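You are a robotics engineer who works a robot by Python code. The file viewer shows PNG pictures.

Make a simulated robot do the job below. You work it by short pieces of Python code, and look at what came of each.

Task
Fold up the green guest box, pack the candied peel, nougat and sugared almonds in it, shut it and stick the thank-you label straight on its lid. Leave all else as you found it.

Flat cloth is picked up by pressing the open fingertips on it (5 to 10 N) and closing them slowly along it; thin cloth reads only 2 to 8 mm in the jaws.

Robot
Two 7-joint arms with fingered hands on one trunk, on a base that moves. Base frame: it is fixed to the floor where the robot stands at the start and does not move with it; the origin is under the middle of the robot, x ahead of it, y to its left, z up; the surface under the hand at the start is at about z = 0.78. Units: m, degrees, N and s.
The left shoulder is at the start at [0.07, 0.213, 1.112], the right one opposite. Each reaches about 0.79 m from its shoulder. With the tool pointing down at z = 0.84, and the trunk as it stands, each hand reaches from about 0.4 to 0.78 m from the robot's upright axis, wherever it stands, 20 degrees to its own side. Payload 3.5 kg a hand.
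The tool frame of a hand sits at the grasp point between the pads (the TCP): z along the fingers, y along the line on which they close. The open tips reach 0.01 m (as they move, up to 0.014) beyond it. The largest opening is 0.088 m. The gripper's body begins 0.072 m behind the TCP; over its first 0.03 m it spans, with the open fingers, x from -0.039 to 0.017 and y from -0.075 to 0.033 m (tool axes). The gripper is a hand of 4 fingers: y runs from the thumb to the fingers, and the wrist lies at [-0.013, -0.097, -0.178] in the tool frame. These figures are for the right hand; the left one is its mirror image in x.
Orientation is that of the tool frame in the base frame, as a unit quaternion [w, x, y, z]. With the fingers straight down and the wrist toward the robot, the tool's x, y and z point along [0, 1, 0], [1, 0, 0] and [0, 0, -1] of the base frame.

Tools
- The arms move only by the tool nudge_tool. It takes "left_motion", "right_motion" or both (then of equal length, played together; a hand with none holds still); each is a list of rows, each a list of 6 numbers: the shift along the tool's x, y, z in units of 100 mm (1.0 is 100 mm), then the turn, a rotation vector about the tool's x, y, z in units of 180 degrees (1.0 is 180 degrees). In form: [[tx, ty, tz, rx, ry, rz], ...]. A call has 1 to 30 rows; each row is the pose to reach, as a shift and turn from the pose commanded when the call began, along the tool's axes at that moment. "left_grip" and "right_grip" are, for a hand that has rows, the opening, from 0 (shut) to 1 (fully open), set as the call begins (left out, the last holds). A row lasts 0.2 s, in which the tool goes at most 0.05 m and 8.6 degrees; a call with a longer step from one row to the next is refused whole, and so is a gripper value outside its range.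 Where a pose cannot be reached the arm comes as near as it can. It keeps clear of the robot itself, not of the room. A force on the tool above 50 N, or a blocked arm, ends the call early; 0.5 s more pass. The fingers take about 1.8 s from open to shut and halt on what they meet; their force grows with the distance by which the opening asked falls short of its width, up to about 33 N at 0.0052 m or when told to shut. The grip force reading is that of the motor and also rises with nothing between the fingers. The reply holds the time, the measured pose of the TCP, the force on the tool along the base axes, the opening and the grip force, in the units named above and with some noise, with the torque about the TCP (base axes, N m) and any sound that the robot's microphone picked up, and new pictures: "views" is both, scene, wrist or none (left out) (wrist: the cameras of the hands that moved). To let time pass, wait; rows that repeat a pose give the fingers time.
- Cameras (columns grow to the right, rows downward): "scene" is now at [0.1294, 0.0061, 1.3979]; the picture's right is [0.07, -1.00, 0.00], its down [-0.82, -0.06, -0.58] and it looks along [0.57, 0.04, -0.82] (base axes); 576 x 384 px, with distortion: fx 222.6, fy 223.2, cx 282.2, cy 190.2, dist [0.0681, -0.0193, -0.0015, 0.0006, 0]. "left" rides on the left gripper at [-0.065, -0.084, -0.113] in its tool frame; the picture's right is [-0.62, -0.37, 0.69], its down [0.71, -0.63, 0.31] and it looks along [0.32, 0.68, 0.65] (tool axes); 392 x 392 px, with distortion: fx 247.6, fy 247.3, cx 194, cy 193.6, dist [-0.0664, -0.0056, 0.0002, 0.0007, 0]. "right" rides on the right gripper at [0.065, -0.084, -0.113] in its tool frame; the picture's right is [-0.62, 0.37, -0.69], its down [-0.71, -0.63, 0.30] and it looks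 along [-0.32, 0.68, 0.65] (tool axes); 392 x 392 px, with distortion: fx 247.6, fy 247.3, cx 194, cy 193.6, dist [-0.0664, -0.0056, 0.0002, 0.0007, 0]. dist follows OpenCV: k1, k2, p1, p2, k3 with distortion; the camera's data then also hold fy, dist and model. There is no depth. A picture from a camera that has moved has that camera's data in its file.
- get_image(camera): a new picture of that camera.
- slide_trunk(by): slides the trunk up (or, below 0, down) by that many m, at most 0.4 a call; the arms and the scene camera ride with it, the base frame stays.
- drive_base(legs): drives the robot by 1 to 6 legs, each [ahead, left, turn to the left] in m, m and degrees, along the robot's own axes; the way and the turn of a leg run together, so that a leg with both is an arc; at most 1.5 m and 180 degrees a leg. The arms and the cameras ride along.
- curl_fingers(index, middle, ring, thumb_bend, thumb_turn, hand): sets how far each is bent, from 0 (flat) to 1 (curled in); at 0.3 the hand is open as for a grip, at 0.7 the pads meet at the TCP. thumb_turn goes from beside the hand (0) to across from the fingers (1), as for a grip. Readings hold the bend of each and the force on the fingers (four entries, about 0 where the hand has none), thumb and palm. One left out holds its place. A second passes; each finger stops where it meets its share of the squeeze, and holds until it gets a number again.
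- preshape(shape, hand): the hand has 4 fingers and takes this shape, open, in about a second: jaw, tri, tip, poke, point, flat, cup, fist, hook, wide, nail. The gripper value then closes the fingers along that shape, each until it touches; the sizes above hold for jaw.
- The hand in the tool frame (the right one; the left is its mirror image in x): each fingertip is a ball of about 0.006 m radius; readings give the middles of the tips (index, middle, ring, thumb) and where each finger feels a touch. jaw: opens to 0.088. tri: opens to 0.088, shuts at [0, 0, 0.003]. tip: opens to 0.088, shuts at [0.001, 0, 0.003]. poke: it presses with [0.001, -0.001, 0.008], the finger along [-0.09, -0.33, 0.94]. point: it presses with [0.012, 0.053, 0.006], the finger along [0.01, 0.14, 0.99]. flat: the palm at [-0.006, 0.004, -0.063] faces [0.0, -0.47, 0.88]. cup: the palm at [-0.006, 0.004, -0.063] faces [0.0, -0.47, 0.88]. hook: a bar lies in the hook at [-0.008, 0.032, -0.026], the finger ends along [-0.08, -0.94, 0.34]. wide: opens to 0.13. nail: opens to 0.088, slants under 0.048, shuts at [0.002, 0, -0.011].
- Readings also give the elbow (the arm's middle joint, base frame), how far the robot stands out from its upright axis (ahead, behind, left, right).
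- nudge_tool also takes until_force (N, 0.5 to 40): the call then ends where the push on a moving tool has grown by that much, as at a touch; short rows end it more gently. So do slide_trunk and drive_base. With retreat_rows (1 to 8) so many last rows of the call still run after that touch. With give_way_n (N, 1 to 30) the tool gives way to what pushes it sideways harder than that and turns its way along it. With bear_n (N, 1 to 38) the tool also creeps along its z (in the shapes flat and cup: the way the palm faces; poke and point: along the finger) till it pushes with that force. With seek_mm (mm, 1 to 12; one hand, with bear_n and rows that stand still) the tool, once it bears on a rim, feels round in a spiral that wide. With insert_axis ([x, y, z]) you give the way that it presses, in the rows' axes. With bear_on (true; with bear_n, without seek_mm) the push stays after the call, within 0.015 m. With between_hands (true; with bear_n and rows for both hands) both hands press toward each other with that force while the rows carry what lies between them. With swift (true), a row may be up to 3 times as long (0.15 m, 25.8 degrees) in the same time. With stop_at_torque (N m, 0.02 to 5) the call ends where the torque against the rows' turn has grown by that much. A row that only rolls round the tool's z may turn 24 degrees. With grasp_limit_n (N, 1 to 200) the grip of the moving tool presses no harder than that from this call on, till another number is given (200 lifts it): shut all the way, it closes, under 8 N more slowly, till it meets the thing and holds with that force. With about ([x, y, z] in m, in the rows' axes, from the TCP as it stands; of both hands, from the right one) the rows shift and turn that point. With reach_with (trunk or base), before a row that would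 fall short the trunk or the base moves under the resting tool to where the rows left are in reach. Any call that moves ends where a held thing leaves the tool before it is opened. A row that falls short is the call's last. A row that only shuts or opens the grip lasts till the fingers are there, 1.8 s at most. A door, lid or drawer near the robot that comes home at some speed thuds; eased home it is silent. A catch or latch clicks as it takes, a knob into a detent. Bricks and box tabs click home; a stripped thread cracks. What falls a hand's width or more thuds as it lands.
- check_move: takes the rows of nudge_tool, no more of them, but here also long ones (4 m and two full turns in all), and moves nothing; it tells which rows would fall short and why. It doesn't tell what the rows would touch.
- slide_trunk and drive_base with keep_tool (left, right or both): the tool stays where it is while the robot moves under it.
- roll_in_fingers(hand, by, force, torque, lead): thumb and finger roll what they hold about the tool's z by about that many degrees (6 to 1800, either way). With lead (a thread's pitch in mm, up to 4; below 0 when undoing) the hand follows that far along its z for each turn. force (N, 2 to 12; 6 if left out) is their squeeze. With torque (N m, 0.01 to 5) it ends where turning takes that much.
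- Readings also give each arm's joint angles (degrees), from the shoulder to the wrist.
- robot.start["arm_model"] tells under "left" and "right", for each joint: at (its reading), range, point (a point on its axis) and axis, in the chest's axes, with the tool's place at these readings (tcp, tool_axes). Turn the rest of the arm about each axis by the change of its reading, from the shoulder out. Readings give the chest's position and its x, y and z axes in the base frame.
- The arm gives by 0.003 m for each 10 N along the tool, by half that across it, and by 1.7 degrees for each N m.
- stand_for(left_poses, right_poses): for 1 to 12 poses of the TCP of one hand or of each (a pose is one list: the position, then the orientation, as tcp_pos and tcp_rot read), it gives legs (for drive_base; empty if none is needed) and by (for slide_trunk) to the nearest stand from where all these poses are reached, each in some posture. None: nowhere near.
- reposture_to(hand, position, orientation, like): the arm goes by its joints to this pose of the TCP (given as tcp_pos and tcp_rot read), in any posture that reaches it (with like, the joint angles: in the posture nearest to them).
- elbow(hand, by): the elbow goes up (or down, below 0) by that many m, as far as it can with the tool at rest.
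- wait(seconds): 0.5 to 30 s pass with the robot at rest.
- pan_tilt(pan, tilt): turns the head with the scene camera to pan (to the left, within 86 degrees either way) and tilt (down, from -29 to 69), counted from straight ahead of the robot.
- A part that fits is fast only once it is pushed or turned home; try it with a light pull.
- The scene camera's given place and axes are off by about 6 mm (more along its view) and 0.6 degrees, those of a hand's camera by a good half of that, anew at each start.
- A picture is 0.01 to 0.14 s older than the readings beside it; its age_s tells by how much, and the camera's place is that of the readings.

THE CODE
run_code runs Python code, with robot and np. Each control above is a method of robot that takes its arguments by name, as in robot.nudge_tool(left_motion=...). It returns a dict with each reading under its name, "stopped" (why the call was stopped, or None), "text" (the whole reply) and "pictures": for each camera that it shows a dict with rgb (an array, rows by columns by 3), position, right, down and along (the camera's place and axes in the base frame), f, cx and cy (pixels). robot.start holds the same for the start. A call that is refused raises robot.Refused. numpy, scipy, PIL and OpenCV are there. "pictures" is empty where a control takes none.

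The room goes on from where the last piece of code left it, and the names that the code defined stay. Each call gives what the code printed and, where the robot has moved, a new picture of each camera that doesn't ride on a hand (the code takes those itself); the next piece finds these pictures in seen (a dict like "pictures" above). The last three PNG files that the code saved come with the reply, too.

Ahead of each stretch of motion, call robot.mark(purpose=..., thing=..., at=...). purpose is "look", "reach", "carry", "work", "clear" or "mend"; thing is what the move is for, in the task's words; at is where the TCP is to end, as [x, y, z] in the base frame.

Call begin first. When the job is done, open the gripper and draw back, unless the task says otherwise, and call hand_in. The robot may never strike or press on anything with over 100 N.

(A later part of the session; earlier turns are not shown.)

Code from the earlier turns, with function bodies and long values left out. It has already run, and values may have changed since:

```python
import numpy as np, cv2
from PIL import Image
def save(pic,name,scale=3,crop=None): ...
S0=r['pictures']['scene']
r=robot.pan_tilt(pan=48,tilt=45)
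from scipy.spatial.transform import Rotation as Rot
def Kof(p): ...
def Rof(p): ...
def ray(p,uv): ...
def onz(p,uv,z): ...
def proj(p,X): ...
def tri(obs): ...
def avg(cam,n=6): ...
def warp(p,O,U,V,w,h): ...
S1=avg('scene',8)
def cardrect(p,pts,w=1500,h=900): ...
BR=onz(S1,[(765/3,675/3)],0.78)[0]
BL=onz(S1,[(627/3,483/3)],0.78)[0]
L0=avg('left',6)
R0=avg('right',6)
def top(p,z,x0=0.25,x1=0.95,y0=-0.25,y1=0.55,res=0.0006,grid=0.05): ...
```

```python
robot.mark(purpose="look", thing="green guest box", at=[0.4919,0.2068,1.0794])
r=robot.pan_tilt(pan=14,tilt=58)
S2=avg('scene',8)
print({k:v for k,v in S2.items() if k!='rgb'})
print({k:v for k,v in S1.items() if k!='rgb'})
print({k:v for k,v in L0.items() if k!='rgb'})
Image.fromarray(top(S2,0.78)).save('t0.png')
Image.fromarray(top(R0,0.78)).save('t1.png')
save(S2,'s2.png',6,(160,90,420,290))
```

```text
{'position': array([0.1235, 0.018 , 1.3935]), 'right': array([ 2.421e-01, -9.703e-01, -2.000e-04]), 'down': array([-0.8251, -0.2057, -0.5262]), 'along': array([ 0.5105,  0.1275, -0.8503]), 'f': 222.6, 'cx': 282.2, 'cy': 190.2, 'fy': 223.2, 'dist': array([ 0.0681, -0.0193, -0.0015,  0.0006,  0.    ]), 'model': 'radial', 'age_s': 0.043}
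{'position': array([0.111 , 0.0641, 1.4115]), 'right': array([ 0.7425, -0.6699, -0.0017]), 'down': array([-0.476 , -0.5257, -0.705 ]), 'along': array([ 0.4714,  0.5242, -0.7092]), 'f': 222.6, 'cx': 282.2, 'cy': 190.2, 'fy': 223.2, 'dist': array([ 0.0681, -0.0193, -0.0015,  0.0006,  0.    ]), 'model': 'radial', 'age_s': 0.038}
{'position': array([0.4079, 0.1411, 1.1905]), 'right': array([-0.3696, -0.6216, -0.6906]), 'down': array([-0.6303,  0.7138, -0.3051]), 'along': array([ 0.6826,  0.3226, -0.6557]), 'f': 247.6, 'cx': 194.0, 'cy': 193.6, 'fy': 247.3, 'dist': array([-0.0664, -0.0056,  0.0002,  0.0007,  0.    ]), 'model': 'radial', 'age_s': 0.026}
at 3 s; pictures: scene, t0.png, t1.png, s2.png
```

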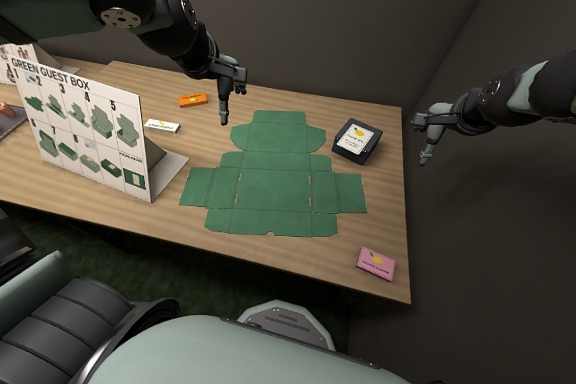

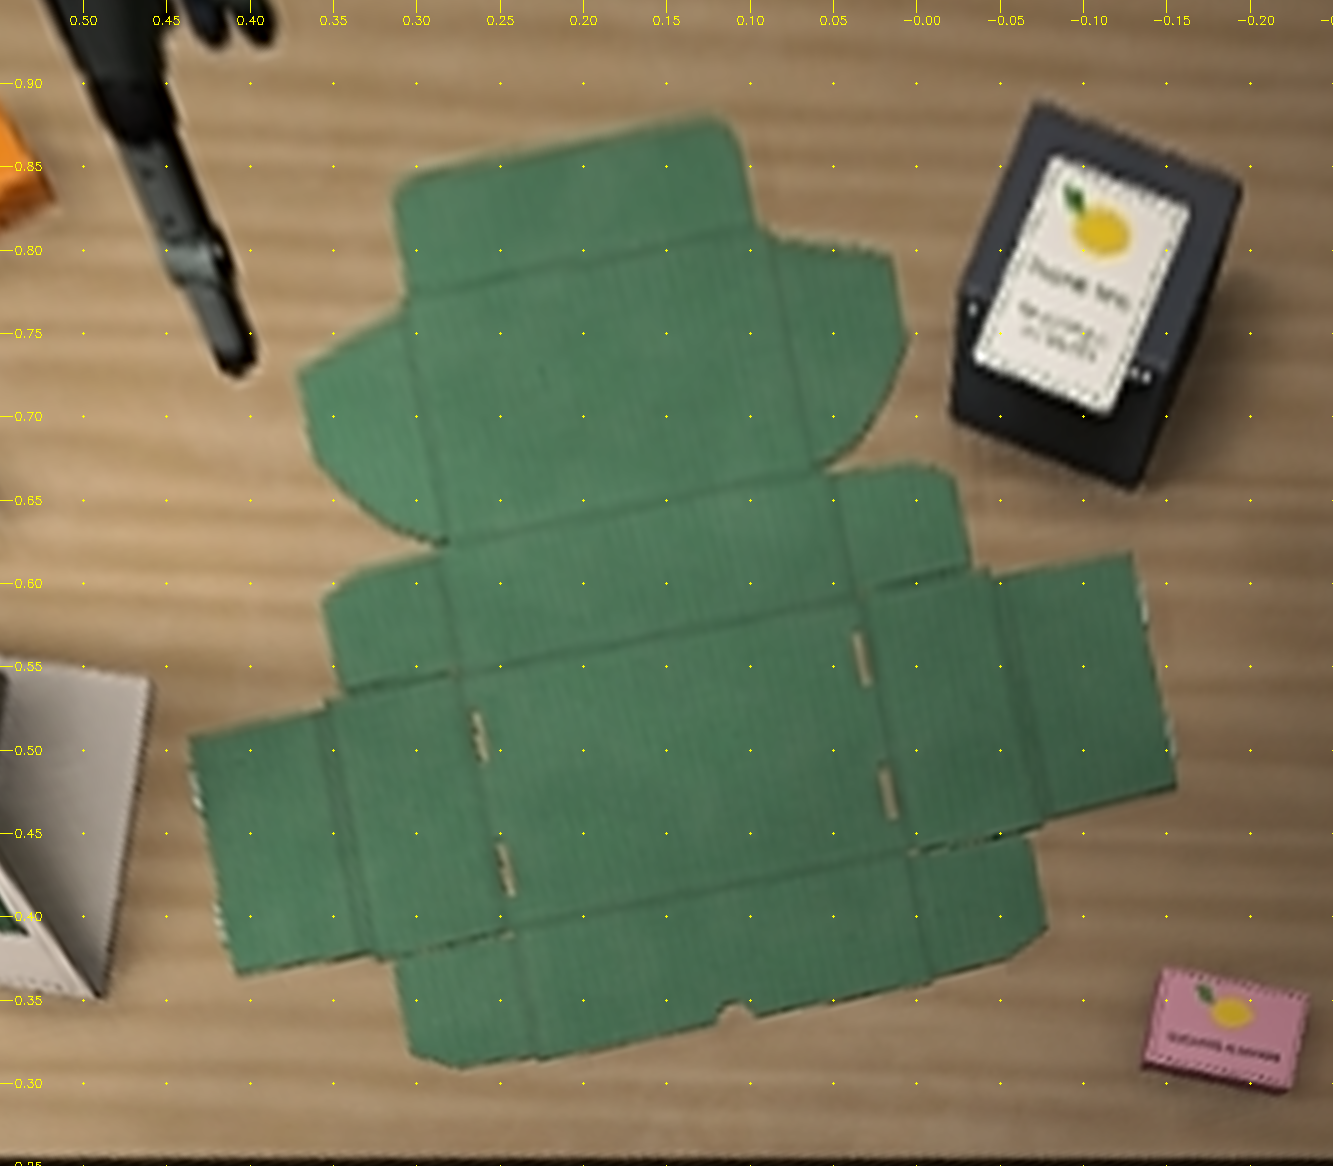

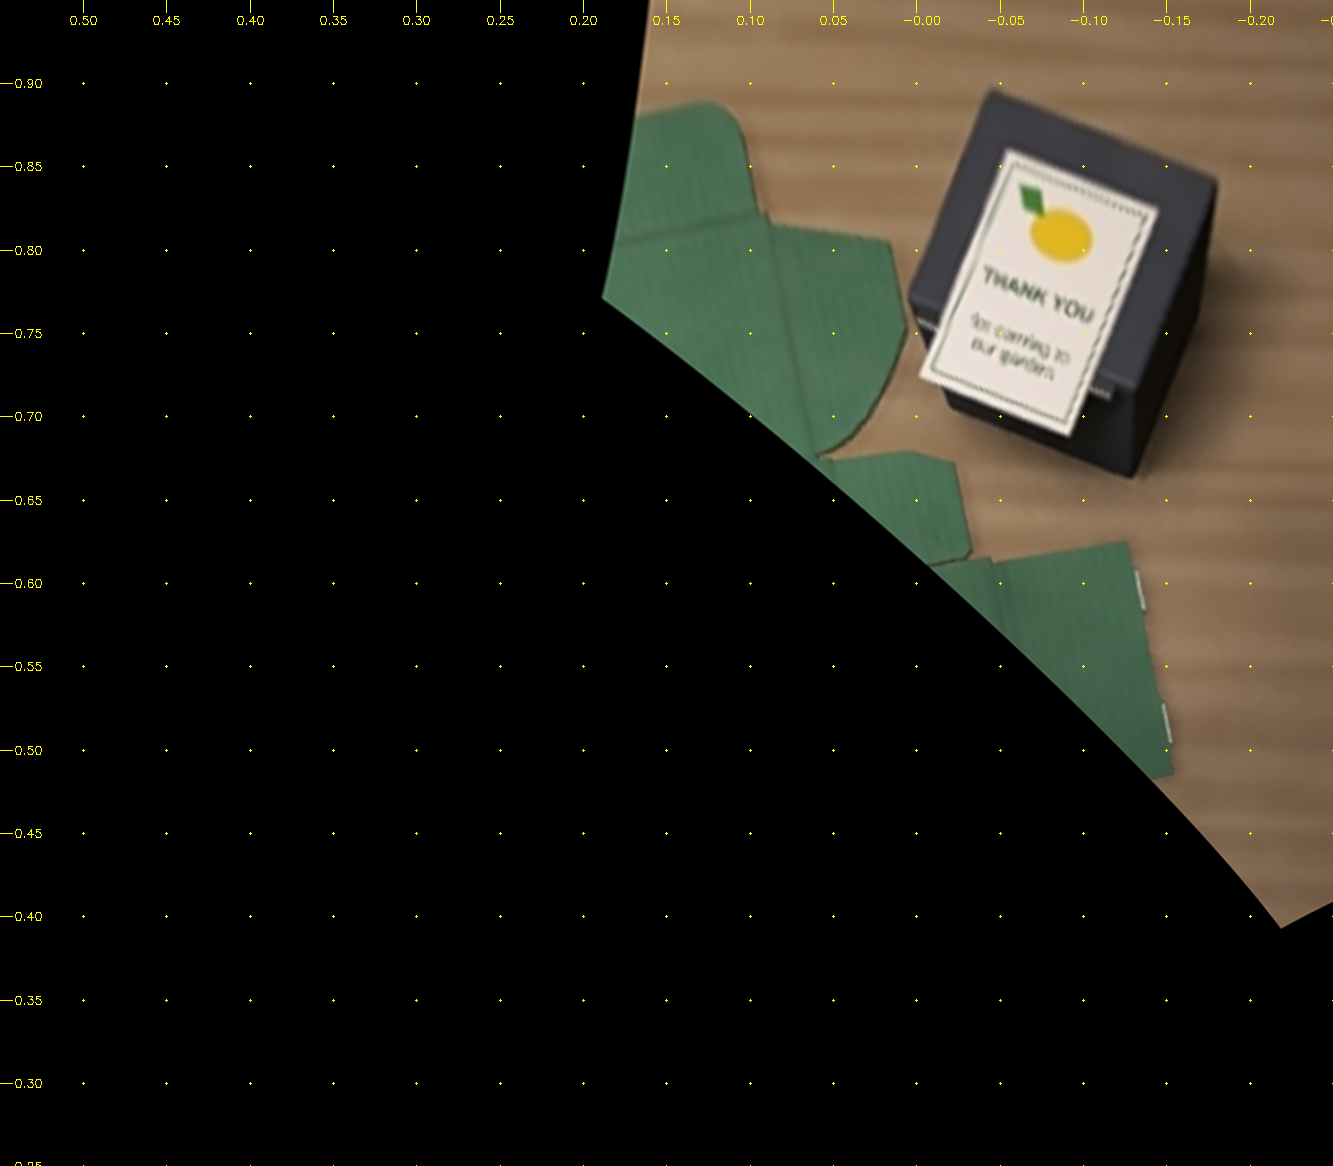

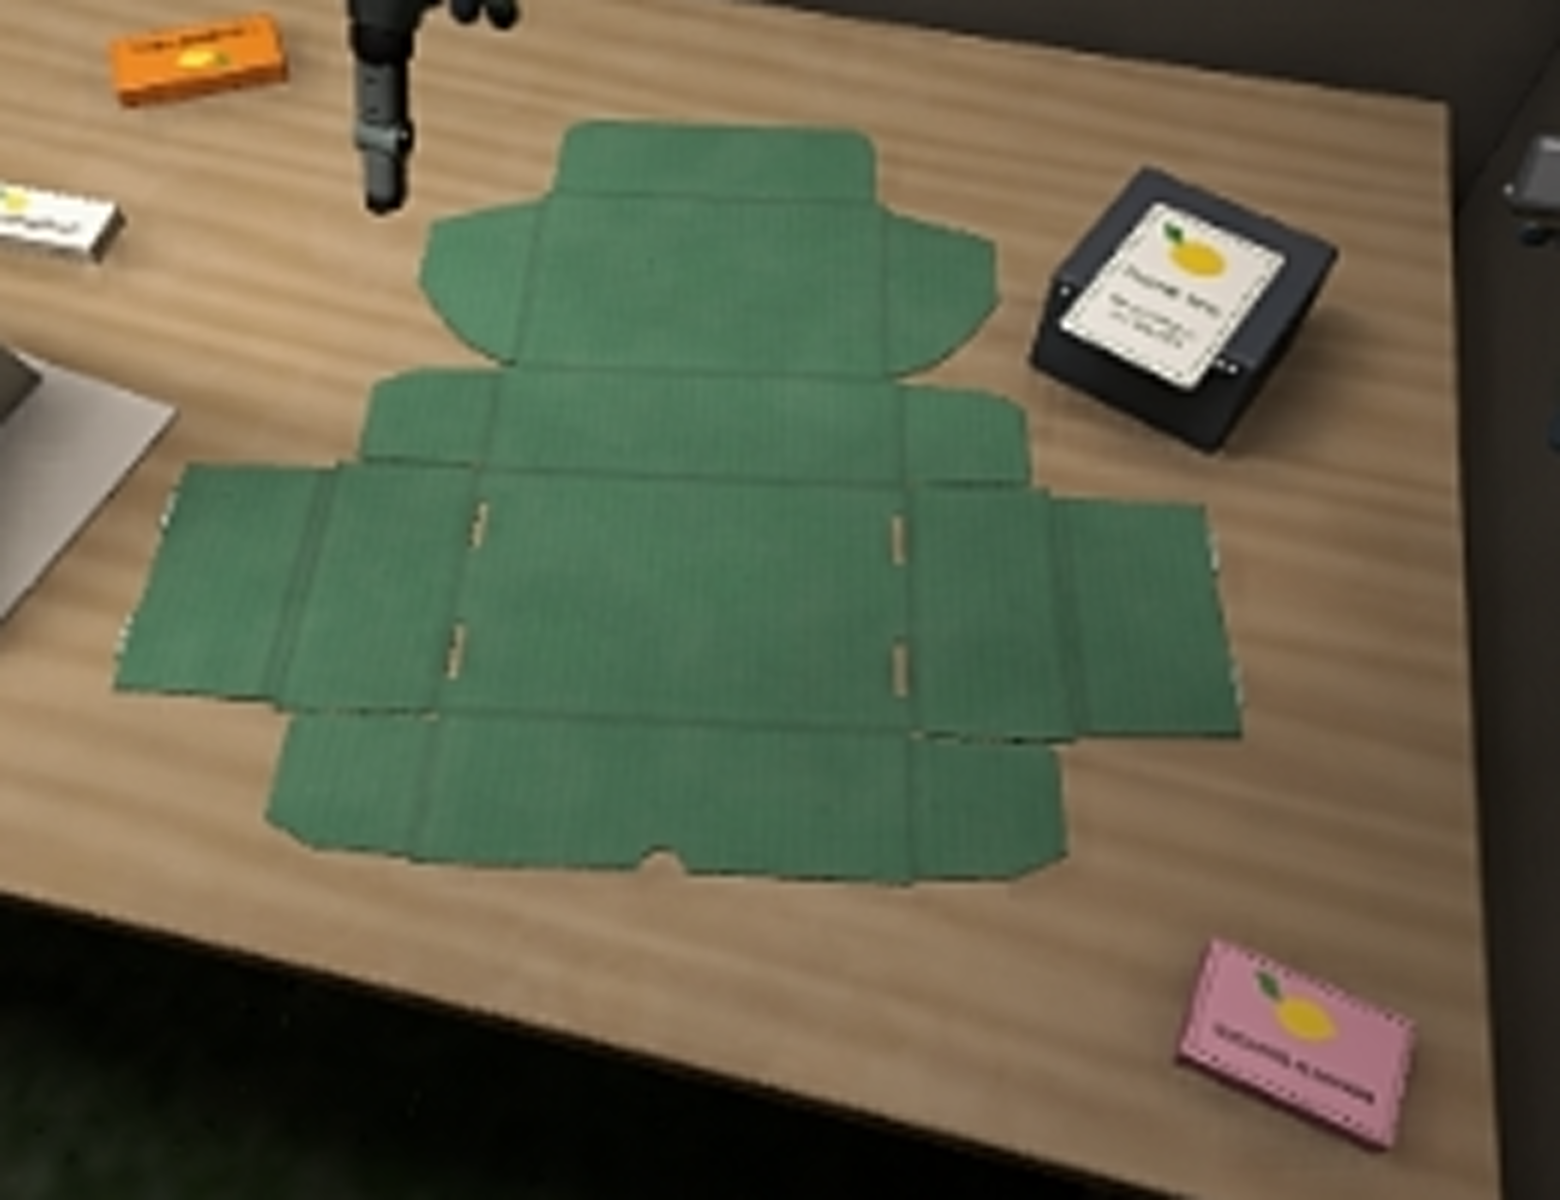

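```python
def rect2w(u,v,z=0.78,x1=0.95,y1=0.55,res=0.0006): return np.array([x1-(v+.5)*res,y1-(u+.5)*res,z])
def patch(p,X,half=0.02,res=0.0005):
    n=int(round(2*half/res))
    return warp(p,[X[0]+half,X[1]+half,X[2]],[0,-2*half,0],[-2*half,0,0],n,n)
def feat(im):
    f=np.log(im.astype(np.float32)+8); f=cv2.GaussianBlur(f,(0,0),2.0)
    return f-f.mean((0,1))
def match(pa,Xa,pb,Xb,half=0.018,search=0.012,res=0.0005):
    A=feat(patch(pa,Xa,half,res)); B=feat(patch(pb,Xb,half+search,res))
    m=cv2.matchTemplate(B,A,cv2.TM_CCOEFF_NORMED); _,s,_,(i,j)=cv2.minMaxLoc(m)
    if 0<i<m.shape[1]-1 and 0<j<m.shape[0]-1:
        di=.5*(m[j,i-1]-m[j,i+1])/(m[j,i-1]-2*m[j,i]+m[j,i+1]); dj=.5*(m[j-1,i]-m[j+1,i])/(m[j-1,i]-2*m[j,i]+m[j+1,i])
    else: return None,0
    c=search/res
    return np.array(Xb)+np.array([-(j+dj-c)*res,-(i+di-c)*res,0]),s
F={'slotLB':(480,736),'slotLF':(506,869),'slotRB':(862,658),'slotRF':(888,793),
'flapLB':(189,737),'flapLF':(236,975),'flapRB':(1131,552),'flapRF':(1177,788),
'wingL':(297,373),'wingR':(891,255),'lidL':(408,297),'lidR':(765,232),'tuckL':(400,184),'tuckR':(726,122),
'hingeL':(445,545),'hingeR':(822,471),'earLB':(322,600),'earRB':(953,477),'earLB2':(345,694),'earRB2':(972,568),
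'earLF':(412,1053),'earRF':(1047,927),'notch':(737,1005),'cornLB':(455,674),'cornLF':(510,934),'cornRF':(913,853),
'earLF2':(392,960),'earRF2':(1032,834),'cardB':(152,679),'standFR':(1138,491),'standFL':(951,415)}
views={'S0':S0,'S1':S1,'S2':S2,'L0':L0,'R0':R0}
off={'S0':(0,0.003),'S1':(-0.003,-0.014),'L0':(0.006,-0.011),'R0':(0.007,0.001)}
OBS=[]
for k,(u,v) in F.items():
    X=rect2w(u,v); OBS.append((k,'S2',proj(S2,X)[0])); s=k+' '+str(X[:2].round(4))
    for vn,o in off.items():
        Xb=X+np.array([o[0],o[1],0]); uv=proj(views[vn],Xb)[0]; H,W=views[vn]['rgb'].shape[:2]
        if not(14<uv[0]<W-14 and 14<uv[1]<H-14): continue
        Y,sc=match(S2,X,views[vn],Xb)
        if Y is not None and sc>0.85:
            OBS.append((k,vn,proj(views[vn],Y)[0])); s+=' %s %s(%.2f)'%(vn,((Y-X)[:2]*1000).round(1),sc)
    print(s)
```

```text
slotLB [0.5081 0.2617] S0 [-0.3  3.1](0.93) S1 [ -4.4 -13.6](0.93)
slotLF [0.4283 0.2461] S0 [0.8 3.6](0.95) S1 [ -5.9 -14.4](0.94)
slotRB [0.5549 0.0325] S0 [-1.1  3. ](0.97) S1 [ -5.3 -13.2](0.93)
slotRF [0.4739 0.0169] S0 [-0.1  3. ](0.98) S1 [ -4.8 -13.7](0.92)
flapLB [0.5075 0.4363] S0 [0.1 3. ](0.99) S1 [ -6.8 -16.7](0.99)
flapLF [0.3647 0.4081] S0 [-0.  4.](0.98) S1 [ -6.2 -16.1](0.99)
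flapRB [ 0.6185 -0.1289] S0 [-0.5  3.8](0.98) S1 [ -3.4 -13.8](0.98) R0 [8. 1.](0.97)
flapRF [ 0.4769 -0.1565] S0 [-0.2  2.8](0.98)
wingL [0.7259 0.3715] S0 [0.7 3.7](1.00) L0 [  6.  -11.8](0.99)
wingR [0.7967 0.0151] S0 [0.1 3.2](0.99) S1 [ -4.6 -13. ](0.99) L0 [ 6.5 -7.5](0.99) R0 [8.7 0.8](0.95)
lidL [0.7715 0.3049] S0 [1.3 3.1](0.99) S1 [ -6.  -14.2](1.00) L0 [  6.3 -11. ](0.99)
lidR [0.8105 0.0907] S0 [-0.  3.](0.99) S1 [ -5.2 -13.3](0.99) L0 [ 6.2 -8.5](0.98) R0 [ 7.4 -2.4](0.95)
tuckL [0.8393 0.3097] S0 [1.  3.3](0.99) S1 [ -6.7 -13.8](1.00) L0 [  7.2 -10.5](0.99)
tuckR [0.8765 0.1141] S0 [0.9 2.9](1.00) S1 [ -4.9 -13.1](1.00) L0 [ 7.9 -8.6](0.99) R0 [ 9.5 -1.1](0.97)
hingeL [0.6227 0.2827] S0 [1.3 3. ](0.92) S1 [ -5.8 -13.8](0.90)
hingeR [0.6671 0.0565] S0 [-0.1  1.8](0.90) S1 [ -4.8 -13.8](0.91) L0 [ 6.  -7.8](0.90)
earLB [0.5897 0.3565] S0 [0.2 3.4](1.00) S1 [ -7.  -15.1](1.00) L0 [  5.4 -12.7](0.99)
earRB [ 0.6635 -0.0221] S0 [0.6 3.3](0.98) S1 [ -4.  -13.8](0.97) L0 [ 5.8 -7. ](0.96) R0 [ 7.4 -0.9](0.95)
earLB2 [0.5333 0.3427] S0 [-0.1  3.3](0.96) S1 [ -6.5 -15.5](0.99) L0 [  6.1 -13.1](0.95)
earRB2 [ 0.6089 -0.0335] S0 [-0.6  2.6](0.98) S1 [ -4.7 -14.2](0.95) R0 [ 9.1 -2.2](0.93)
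earLF [0.3179 0.3025] S0 [0.4 3.4](0.99) S1 [ -4.9 -15.2](0.99)
earRF [ 0.3935 -0.0785] S0 [-0.3  3.6](0.99)
notch [0.3467 0.1075] S0 [0.  3.1](0.98) S1 [ -4.9 -13.6](0.98)
cornLB [0.5453 0.2767] S0 [1.2 3.3](0.90) S1 [ -6.  -14.9](0.92)
cornLF [0.3893 0.2437] S1 [ -5.1 -14.8](0.86)
cornRF [0.4379 0.0019]
earLF2 [0.3737 0.3145] S0 [0.8 3.3](0.98) S1 [ -5.  -15.4](0.99)
earRF2 [ 0.4493 -0.0695] S0 [-0.4  3.4](0.95) S1 [ -4.  -13.7](0.97)
cardB [0.5423 0.4585] S0 [0.5 3.9](0.98) S1 [ -7.4 -16.5](0.99)
standFR [ 0.6551 -0.1331] S0 [0.2 2.3](0.99) S1 [ -4.3 -14.2](0.98) R0 [7.3 1.5](0.98)
standFL [ 0.7007 -0.0209] S0 [0.4 2.8](0.99) S1 [ -4.6 -13.7](0.99) L0 [ 3.6 -9. ](0.98)
at 3 s; pictures: none, as the robot has not moved
```

```python
from scipy.optimize import least_squares
CAL={'scene':np.zeros(6),'left':np.zeros(6),'right':np.zeros(6)}
def fix(p,c):
    q=dict(p); R=Rof(p)  # rows: cam axes in base
    q['position']=np.array(p['position'])+R.T@c[:3]
    R2=Rot.from_rotvec(c[3:]).as_matrix().T@R
    q['right'],q['down'],q['along']=R2; return q
camof={'S0':'scene','S1':'scene','S2':'scene','L0':'left','R0':'right'}
# add manual features
def addman(k,vn,u,v): OBS.append((k,vn,proj(views[vn],rect2w(u,v))[0]))
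OBS=[o for o in OBS if not o[0].startswith('lab') and not o[0].startswith('stT')]
addman('slotLB','L0',498,725);addman('slotLF','L0',524,857);addman('flapLB','L0',213,730);addman('flapRF','R0',1174,773)
addman('cornLB','L0',479,663);addman('cornLF','L0',531,921);addman('cardB','L0',180,678)
for k,d in {'labTL':dict(S0=(1042,159),S1=(1087,163),S2=(1051,155),L0=(1124,163),R0=(1007,149)),
 'labTR':dict(S0=(1181,209),S1=(1223,215),S2=(1190,208),L0=(1266,217),R0=(1159,209)),
 'labBL':dict(S0=(963,361),S1=(1005,371),S2=(972,358),L0=(1036,382),R0=(919,376)),
 'labBR':dict(S0=(1103,419),S1=(1143,424),S2=(1110,416),R0=(1070,437)),
 'stTL':dict(S0=(1026,100),S1=(1068,108),S2=(1035,100),L0=(1104,101),R0=(990,87)),
 'stTR':dict(S0=(1235,186),S1=(1277,189),S2=(1243,184),R0=(1219,178))}.items():
    for vn,(u,v) in d.items(): addman(k,vn,u,v)
names=sorted(set(o[0] for o in OBS if sum(1 for q in OBS if q[0]==o[0])>1))
def solve(OBS,names,ground):
    X0=np.array([onz(views[[o for o in OBS if o[0]==k][0][1]],[o for o in OBS if o[0]==k][0][2],0.785)[0] for k in names])
    def res(x):
        c={'scene':x[:6],'left':x[6:12],'right':x[12:18]}; X=x[18:].reshape(-1,3)
        V={vn:fix(p,c[camof[vn]]) for vn,p in views.items()}
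        r=[]
        for k,vn,uv in OBS:
            if k in names: r+=list((proj(V[vn],X[names.index(k)])[0]-uv)/0.3)
        r+=list(x[:3]/np.array([.005,.005,.008]))+list(x[3:6]/0.008)
        for o in (6,12): r+=list(x[o:o+3]/0.003)+list(x[o+3:o+6]/0.005)
        zs=np.array([X[names.index(k),2] for k in ground]); r+=list((zs-zs.mean())/0.001); r.append((zs.mean()-0.781)/0.005)
        return np.array(r)
    s=least_squares(res,np.r_[np.zeros(18),X0.ravel()],loss='soft_l1',x_scale=0.001)
    return s
s=solve(OBS,names,['slotLB','slotLF','slotRB','slotRF','cornLB','cardB','standFR','standFL'])
print(s.cost,len(s.fun)); print((s.x[:18].reshape(3,6)*[1000,1000,1000,57.3,57.3,57.3]).round(2))
PX=dict(zip(names,s.x[18:].reshape(-1,3)))
for k in names: print(k,PX[k].round(4),[o[1] for o in OBS if o[0]==k])
```

```text
32.00382312499144 305
[[ 8.610e+00  3.540e+00  1.768e+01  7.000e-01  9.000e-02 -1.800e-01]
 [-2.800e-01 -6.000e-01  9.100e-01 -1.500e-01 -2.000e-02 -1.000e-02]
 [ 1.430e+00  3.700e+00  6.700e-01 -3.000e-02  5.000e-02 -2.000e-02]]
cardB [0.5423 0.4387 0.7861] ['S2', 'S0', 'S1', 'L0']
cornLB [0.5496 0.2627 0.7849] ['S2', 'S0', 'S1', 'L0']
cornLF [0.3975 0.231  0.7829] ['S2', 'S1', 'L0']
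earLB [0.5937 0.3429 0.7831] ['S2', 'S0', 'S1', 'L0']
earLB2 [0.5387 0.3291 0.7824] ['S2', 'S0', 'S1', 'L0']
earLF [0.3279 0.2885 0.7822] ['S2', 'S0', 'S1']
earLF2 [0.3823 0.3001 0.7831] ['S2', 'S0', 'S1']
earRB [ 0.669  -0.0275  0.781 ] ['S2', 'S0', 'S1', 'L0', 'R0']
earRB2 [ 0.6175 -0.0395  0.7778] ['S2', 'S0', 'S1', 'R0']
earRF [ 0.3933 -0.0792  0.802 ] ['S2', 'S0']
earRF2 [ 0.456  -0.0731  0.7841] ['S2', 'S0', 'S1']
flapLB [0.5096 0.4165 0.7882] ['S2', 'S0', 'S1', 'L0']
flapLF [0.372  0.3903 0.7847] ['S2', 'S0', 'S1']
flapRB [ 0.624  -0.1319  0.782 ] ['S2', 'S0', 'S1', 'R0']
flapRF [ 0.4843 -0.1585  0.7823] ['S2', 'S0', 'R0']
hingeL [0.6332 0.2741 0.7757] ['S2', 'S0', 'S1']
hingeR [0.6739 0.0496 0.7795] ['S2', 'S0', 'S1', 'L0']
labBL [ 0.6633 -0.0314  0.8558] ['S0', 'S1', 'S2', 'L0', 'R0']
labBR [ 0.6343 -0.1028  0.8558] ['S0', 'S1', 'S2', 'R0']
labTL [ 0.7688 -0.0731  0.8572] ['S0', 'S1', 'S2', 'L0', 'R0']
labTR [ 0.7458 -0.1451  0.8534] ['S0', 'S1', 'S2', 'L0', 'R0']
lidL [0.7761 0.2943 0.7816] ['S2', 'S0', 'S1', 'L0']
lidR [0.8162 0.0838 0.7801] ['S2', 'S0', 'S1', 'L0', 'R0']
notch [0.358  0.0996 0.7771] ['S2', 'S0', 'S1']
slotLB [0.5136 0.25   0.7846] ['S2', 'S0', 'S1', 'L0']
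slotLF [0.4354 0.2344 0.7842] ['S2', 'S0', 'S1', 'L0']
slotRB [0.5583 0.0264 0.7849] ['S2', 'S0', 'S1']
slotRF [0.4794 0.0109 0.785 ] ['S2', 'S0', 'S1']
stTL [ 0.8013 -0.0646  0.8548] ['S0', 'S1', 'S2', 'L0', 'R0']
stTR [ 0.7601 -0.1735  0.8527] ['S0', 'S1', 'S2', 'R0']
standFL [ 0.7011 -0.026   0.7856] ['S2', 'S0', 'S1', 'L0']
standFR [ 0.6577 -0.1356  0.7849] ['S2', 'S0', 'S1', 'R0']
tuckL [0.8472 0.301  0.7786] ['S2', 'S0', 'S1', 'L0']
tuckR [0.8818 0.1072 0.7815] ['S2', 'S0', 'S1', 'L0', 'R0']
wingL [0.7313 0.3604 0.7804] ['S2', 'S0', 'L0']
wingR [0.8    0.01   0.7832] ['S2', 'S0', 'S1', 'L0', 'R0']
at 3 s; pictures: none, as the robot has not moved
```

```python
CAL={'scene':s.x[:6].copy(),'left':s.x[6:12].copy(),'right':s.x[12:18].copy()}
def cal(p,cam): return fix(p,CAL[cam])
class BoxF:
    def __init__(s,x,y,ang,z=0.78): s.o=np.array([x,y,z]); s.ang=ang; s.R=Rot.from_euler('z',ang,degrees=True).as_matrix()
    def w(s,p): return s.o+np.array(p,float)@s.R.T
    def b(s,p): return (np.array(p,float)-s.o)@s.R
BX=BoxF(0.4967,0.1304,11.2)
def topb(p,h=0.003,a0=-0.2,a1=0.42,b0=-0.34,b1=0.34,res=0.0005,grid=0.02,B=None):
    B=B or BX
    w=int(round((b1-b0)/res));hh=int(round((a1-a0)/res))
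    im=warp(p,B.w([a1,b1,h]),B.R@[0,-(b1-b0),0],B.R@[-(a1-a0),0,0],w,hh).copy()
    if grid:
        for x in np.arange(np.ceil(a0/grid-1e-6)*grid,a1,grid):
            v=int(round((a1-x)/res)); cv2.putText(im,'%d'%round(x*1000),(2,v+4),0,0.4,(255,255,0),1)
            for y in np.arange(np.ceil(b0/grid-1e-6)*grid,b1,grid):
                cv2.circle(im,(int(round((b1-y)/res)),v),1,(255,255,0),-1)
        for y in np.arange(np.ceil(b0/grid-1e-6)*grid,b1,grid):
            u=int(round((b1-y)/res)); cv2.putText(im,'%d'%round(y*1000),(u-14,12),0,0.35,(255,255,0),1)
    return im
Image.fromarray(topb(cal(S2,'scene'))).save('t0.png')
Image.fromarray(topb(cal(L0,'left'))).save('t1.png')
c2=cal(S2,'scene')
print('table corners',onz(c2,[(401,107),(411,304),(100,225),(0,197)],0.78).round(3))
c0=cal(S0,'scene')
print('card', onz(c0,[(350/3,725/3)],0.782).round(3), tri([(c0,(271/3,394/3)),(cal(S1,'scene'),(878/3,437/3)),(c2,(139,94))]))
Image.fromarray(top(c2,0.80,0.2,1.15,-0.35,1.0,res=0.001)).save('t2.png')
```

```text
table corners [[ 1.001 -0.266  0.78 ]
 [ 0.268 -0.268  0.78 ]
 [ 0.263  0.567  0.78 ]
 [ 0.272  0.9    0.78 ]]
card [[0.359 0.472 0.782]] (array([0.49984674, 0.43793253, 1.05119549]), [array([-0.2, -0.6]), array([ 0.3, -0.2]), array([-0. ,  0.9])])
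at 3 s; pictures: t0.png, t1.png, t2.png
```

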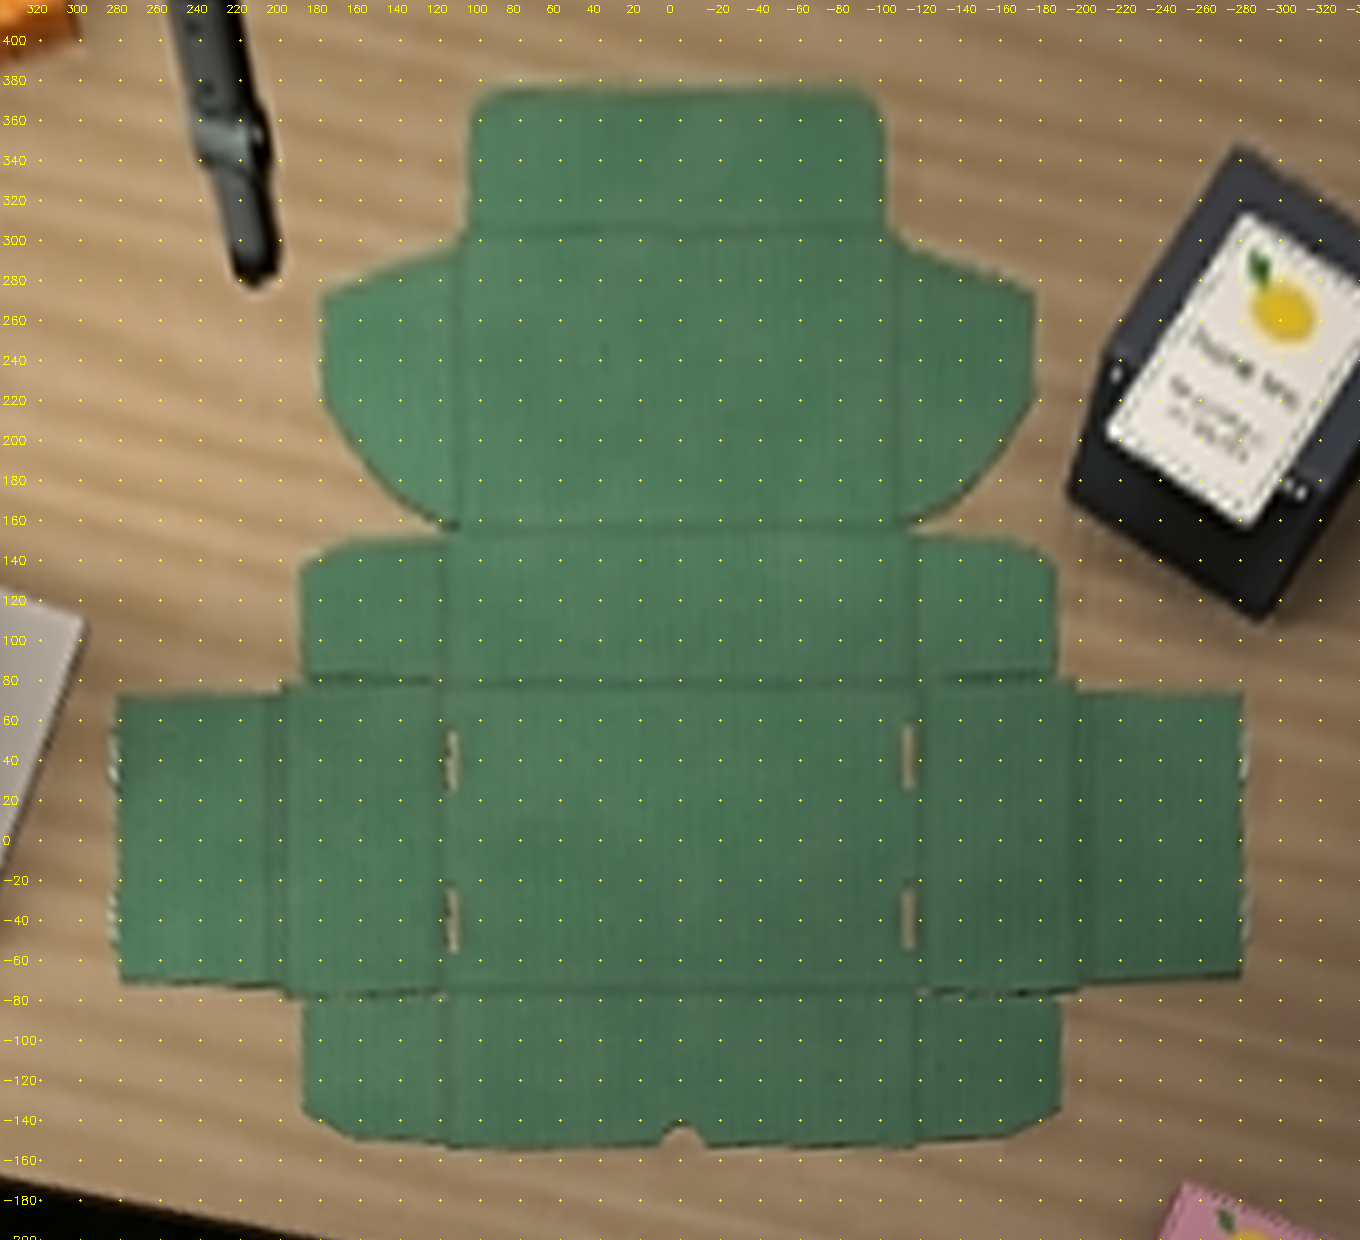

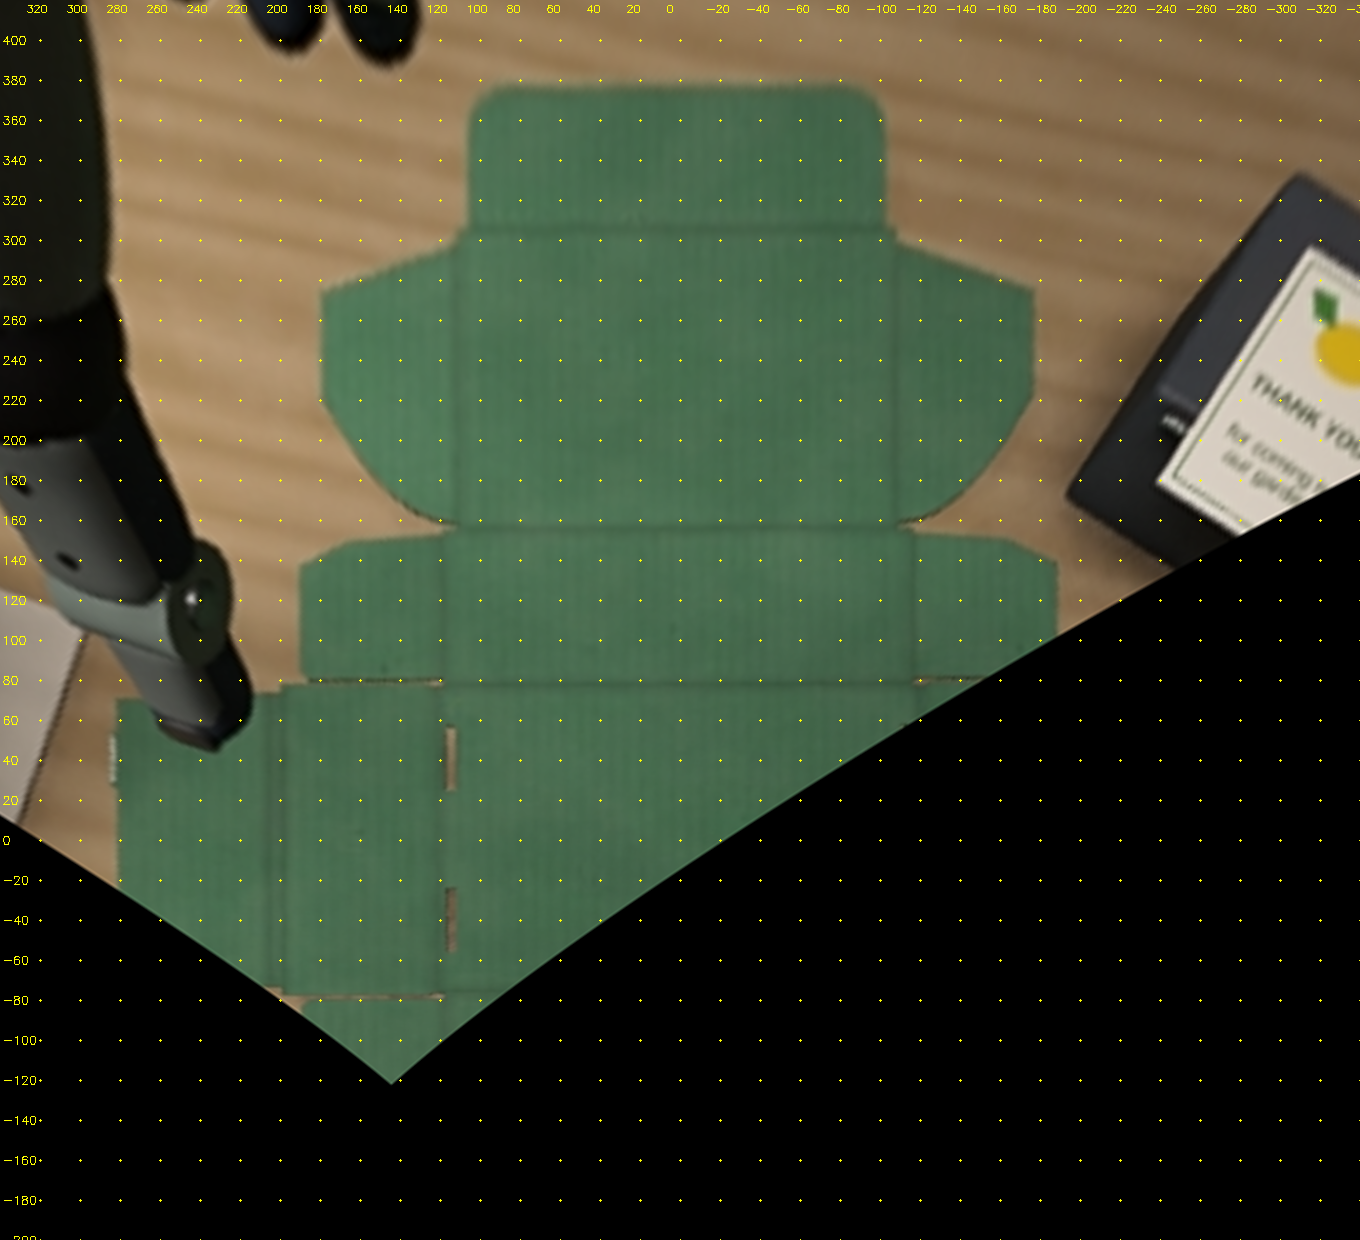

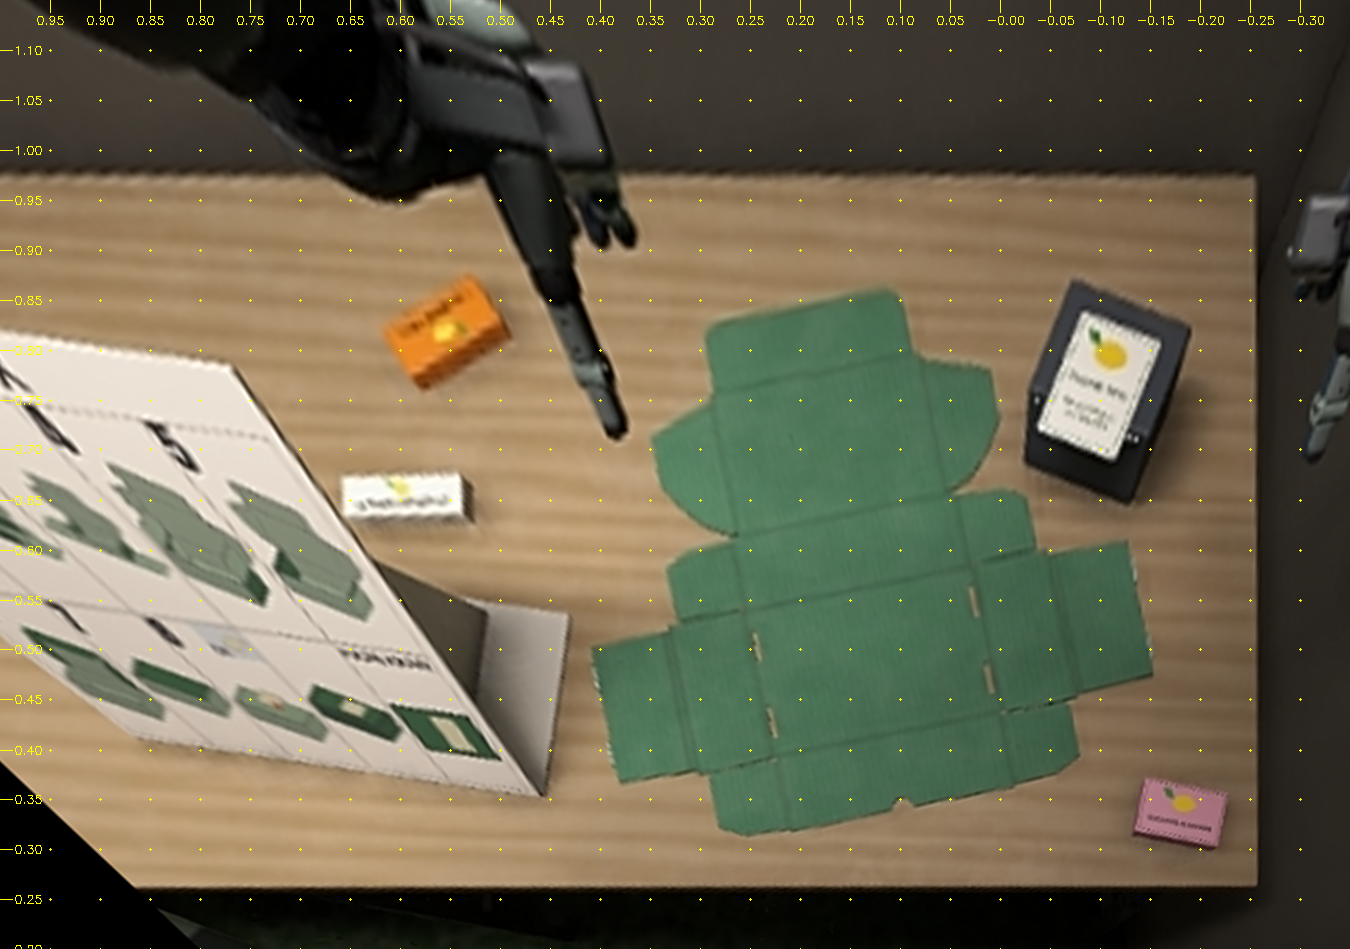

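```python
g=lambda im,gam=0.45:(255*(im/255.)**gam).astype(np.uint8)
save(g(S0['rgb']),'g0.png',3)
print(onz(c0,[(1033/3,950/3),(1040/3,1090/3)],0.0))
AM=robot.start['arm_model']
def fk(hand,q,chest=None):
    m=AM[hand]; R=np.eye(3); t=np.zeros(3); pts=[]
    for i in range(7):
        ax=np.array(m['axis'][i]); ax=ax/np.linalg.norm(ax); p=np.array(m['point'][i])
        pts.append(R@p+t)
        Ri=Rot.from_rotvec(ax*np.radians(q[i]-m['at'][i])).as_matrix()
        t=R@(p-Ri@p)+t; R=R@Ri
    tcp=R@np.array(m['tcp'])+t; Rt=R@np.array(m['tool_axes']).T
    cp,cR=chest if chest else CH
    return cR@tcp+cp, cR@Rt, np.array(pts)@cR.T+cp
st=robot.start
CH=(np.array(st['chest position']),np.array(st['chest axes']).T)
for h in('left','right'): print(fk(h,st[h+'_joint angles']))
print(robot.check_move(right_motion=[[0,0,0.5,0,0,0]])['text'])
```

```text
[[ 0.32737363 -0.32565414  0.        ]
 [ 0.13520633 -0.31686713  0.        ]]
(array([0.48826065, 0.20680123, 1.07979351]), array([[ 2.01230865e-04,  1.00001404e+00, -5.76066555e-04],
       [ 1.00000028e+00, -1.97030134e-04,  1.59466685e-04],
       [ 1.59810457e-04, -5.76158157e-04, -1.00001435e+00]]), array([[0.07020108, 0.1459002 , 1.11204665],
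       [0.07020105, 0.2134002 , 1.1120129 ],
       [0.10089943, 0.27027783, 1.17244   ],
       [0.19549524, 0.38578128, 1.31815954],
       [0.33970324, 0.21541902, 1.30802021],
       [0.39148358, 0.21940833, 1.25769197],
       [0.42455706, 0.2193792 , 1.21382004]]))
(array([ 0.52698855, -0.18600827,  1.02852437]), array([[-1.49958786e-03,  1.00001171e+00,  1.36921276e-03],
       [ 9.99998718e-01,  1.50158356e-03,  8.50832961e-04],
       [ 8.48772212e-04,  1.37048821e-03, -1.00001268e+00]]), array([[ 0.07020081, -0.14489985,  1.11209205],
       [ 0.07020053, -0.2123999 ,  1.1120258 ],
       [ 0.09953761, -0.22131984,  1.19514071],
       [ 0.19526271, -0.23775128,  1.37966732],
       [ 0.37649787, -0.19852597,  1.25497338],
       [ 0.429863  , -0.19883394,  1.20622426],
       [ 0.46302581, -0.19876441,  1.16232009]]))
every row is in reach
right fingertips at the last pose, as now bent (base frame): [[0.578, -0.182, 0.975], [0.579, -0.196, 0.974], [0.579, -0.21, 0.977], [0.479, -0.187, 0.976]]
at 3 s; pictures: scene, g0.png
```

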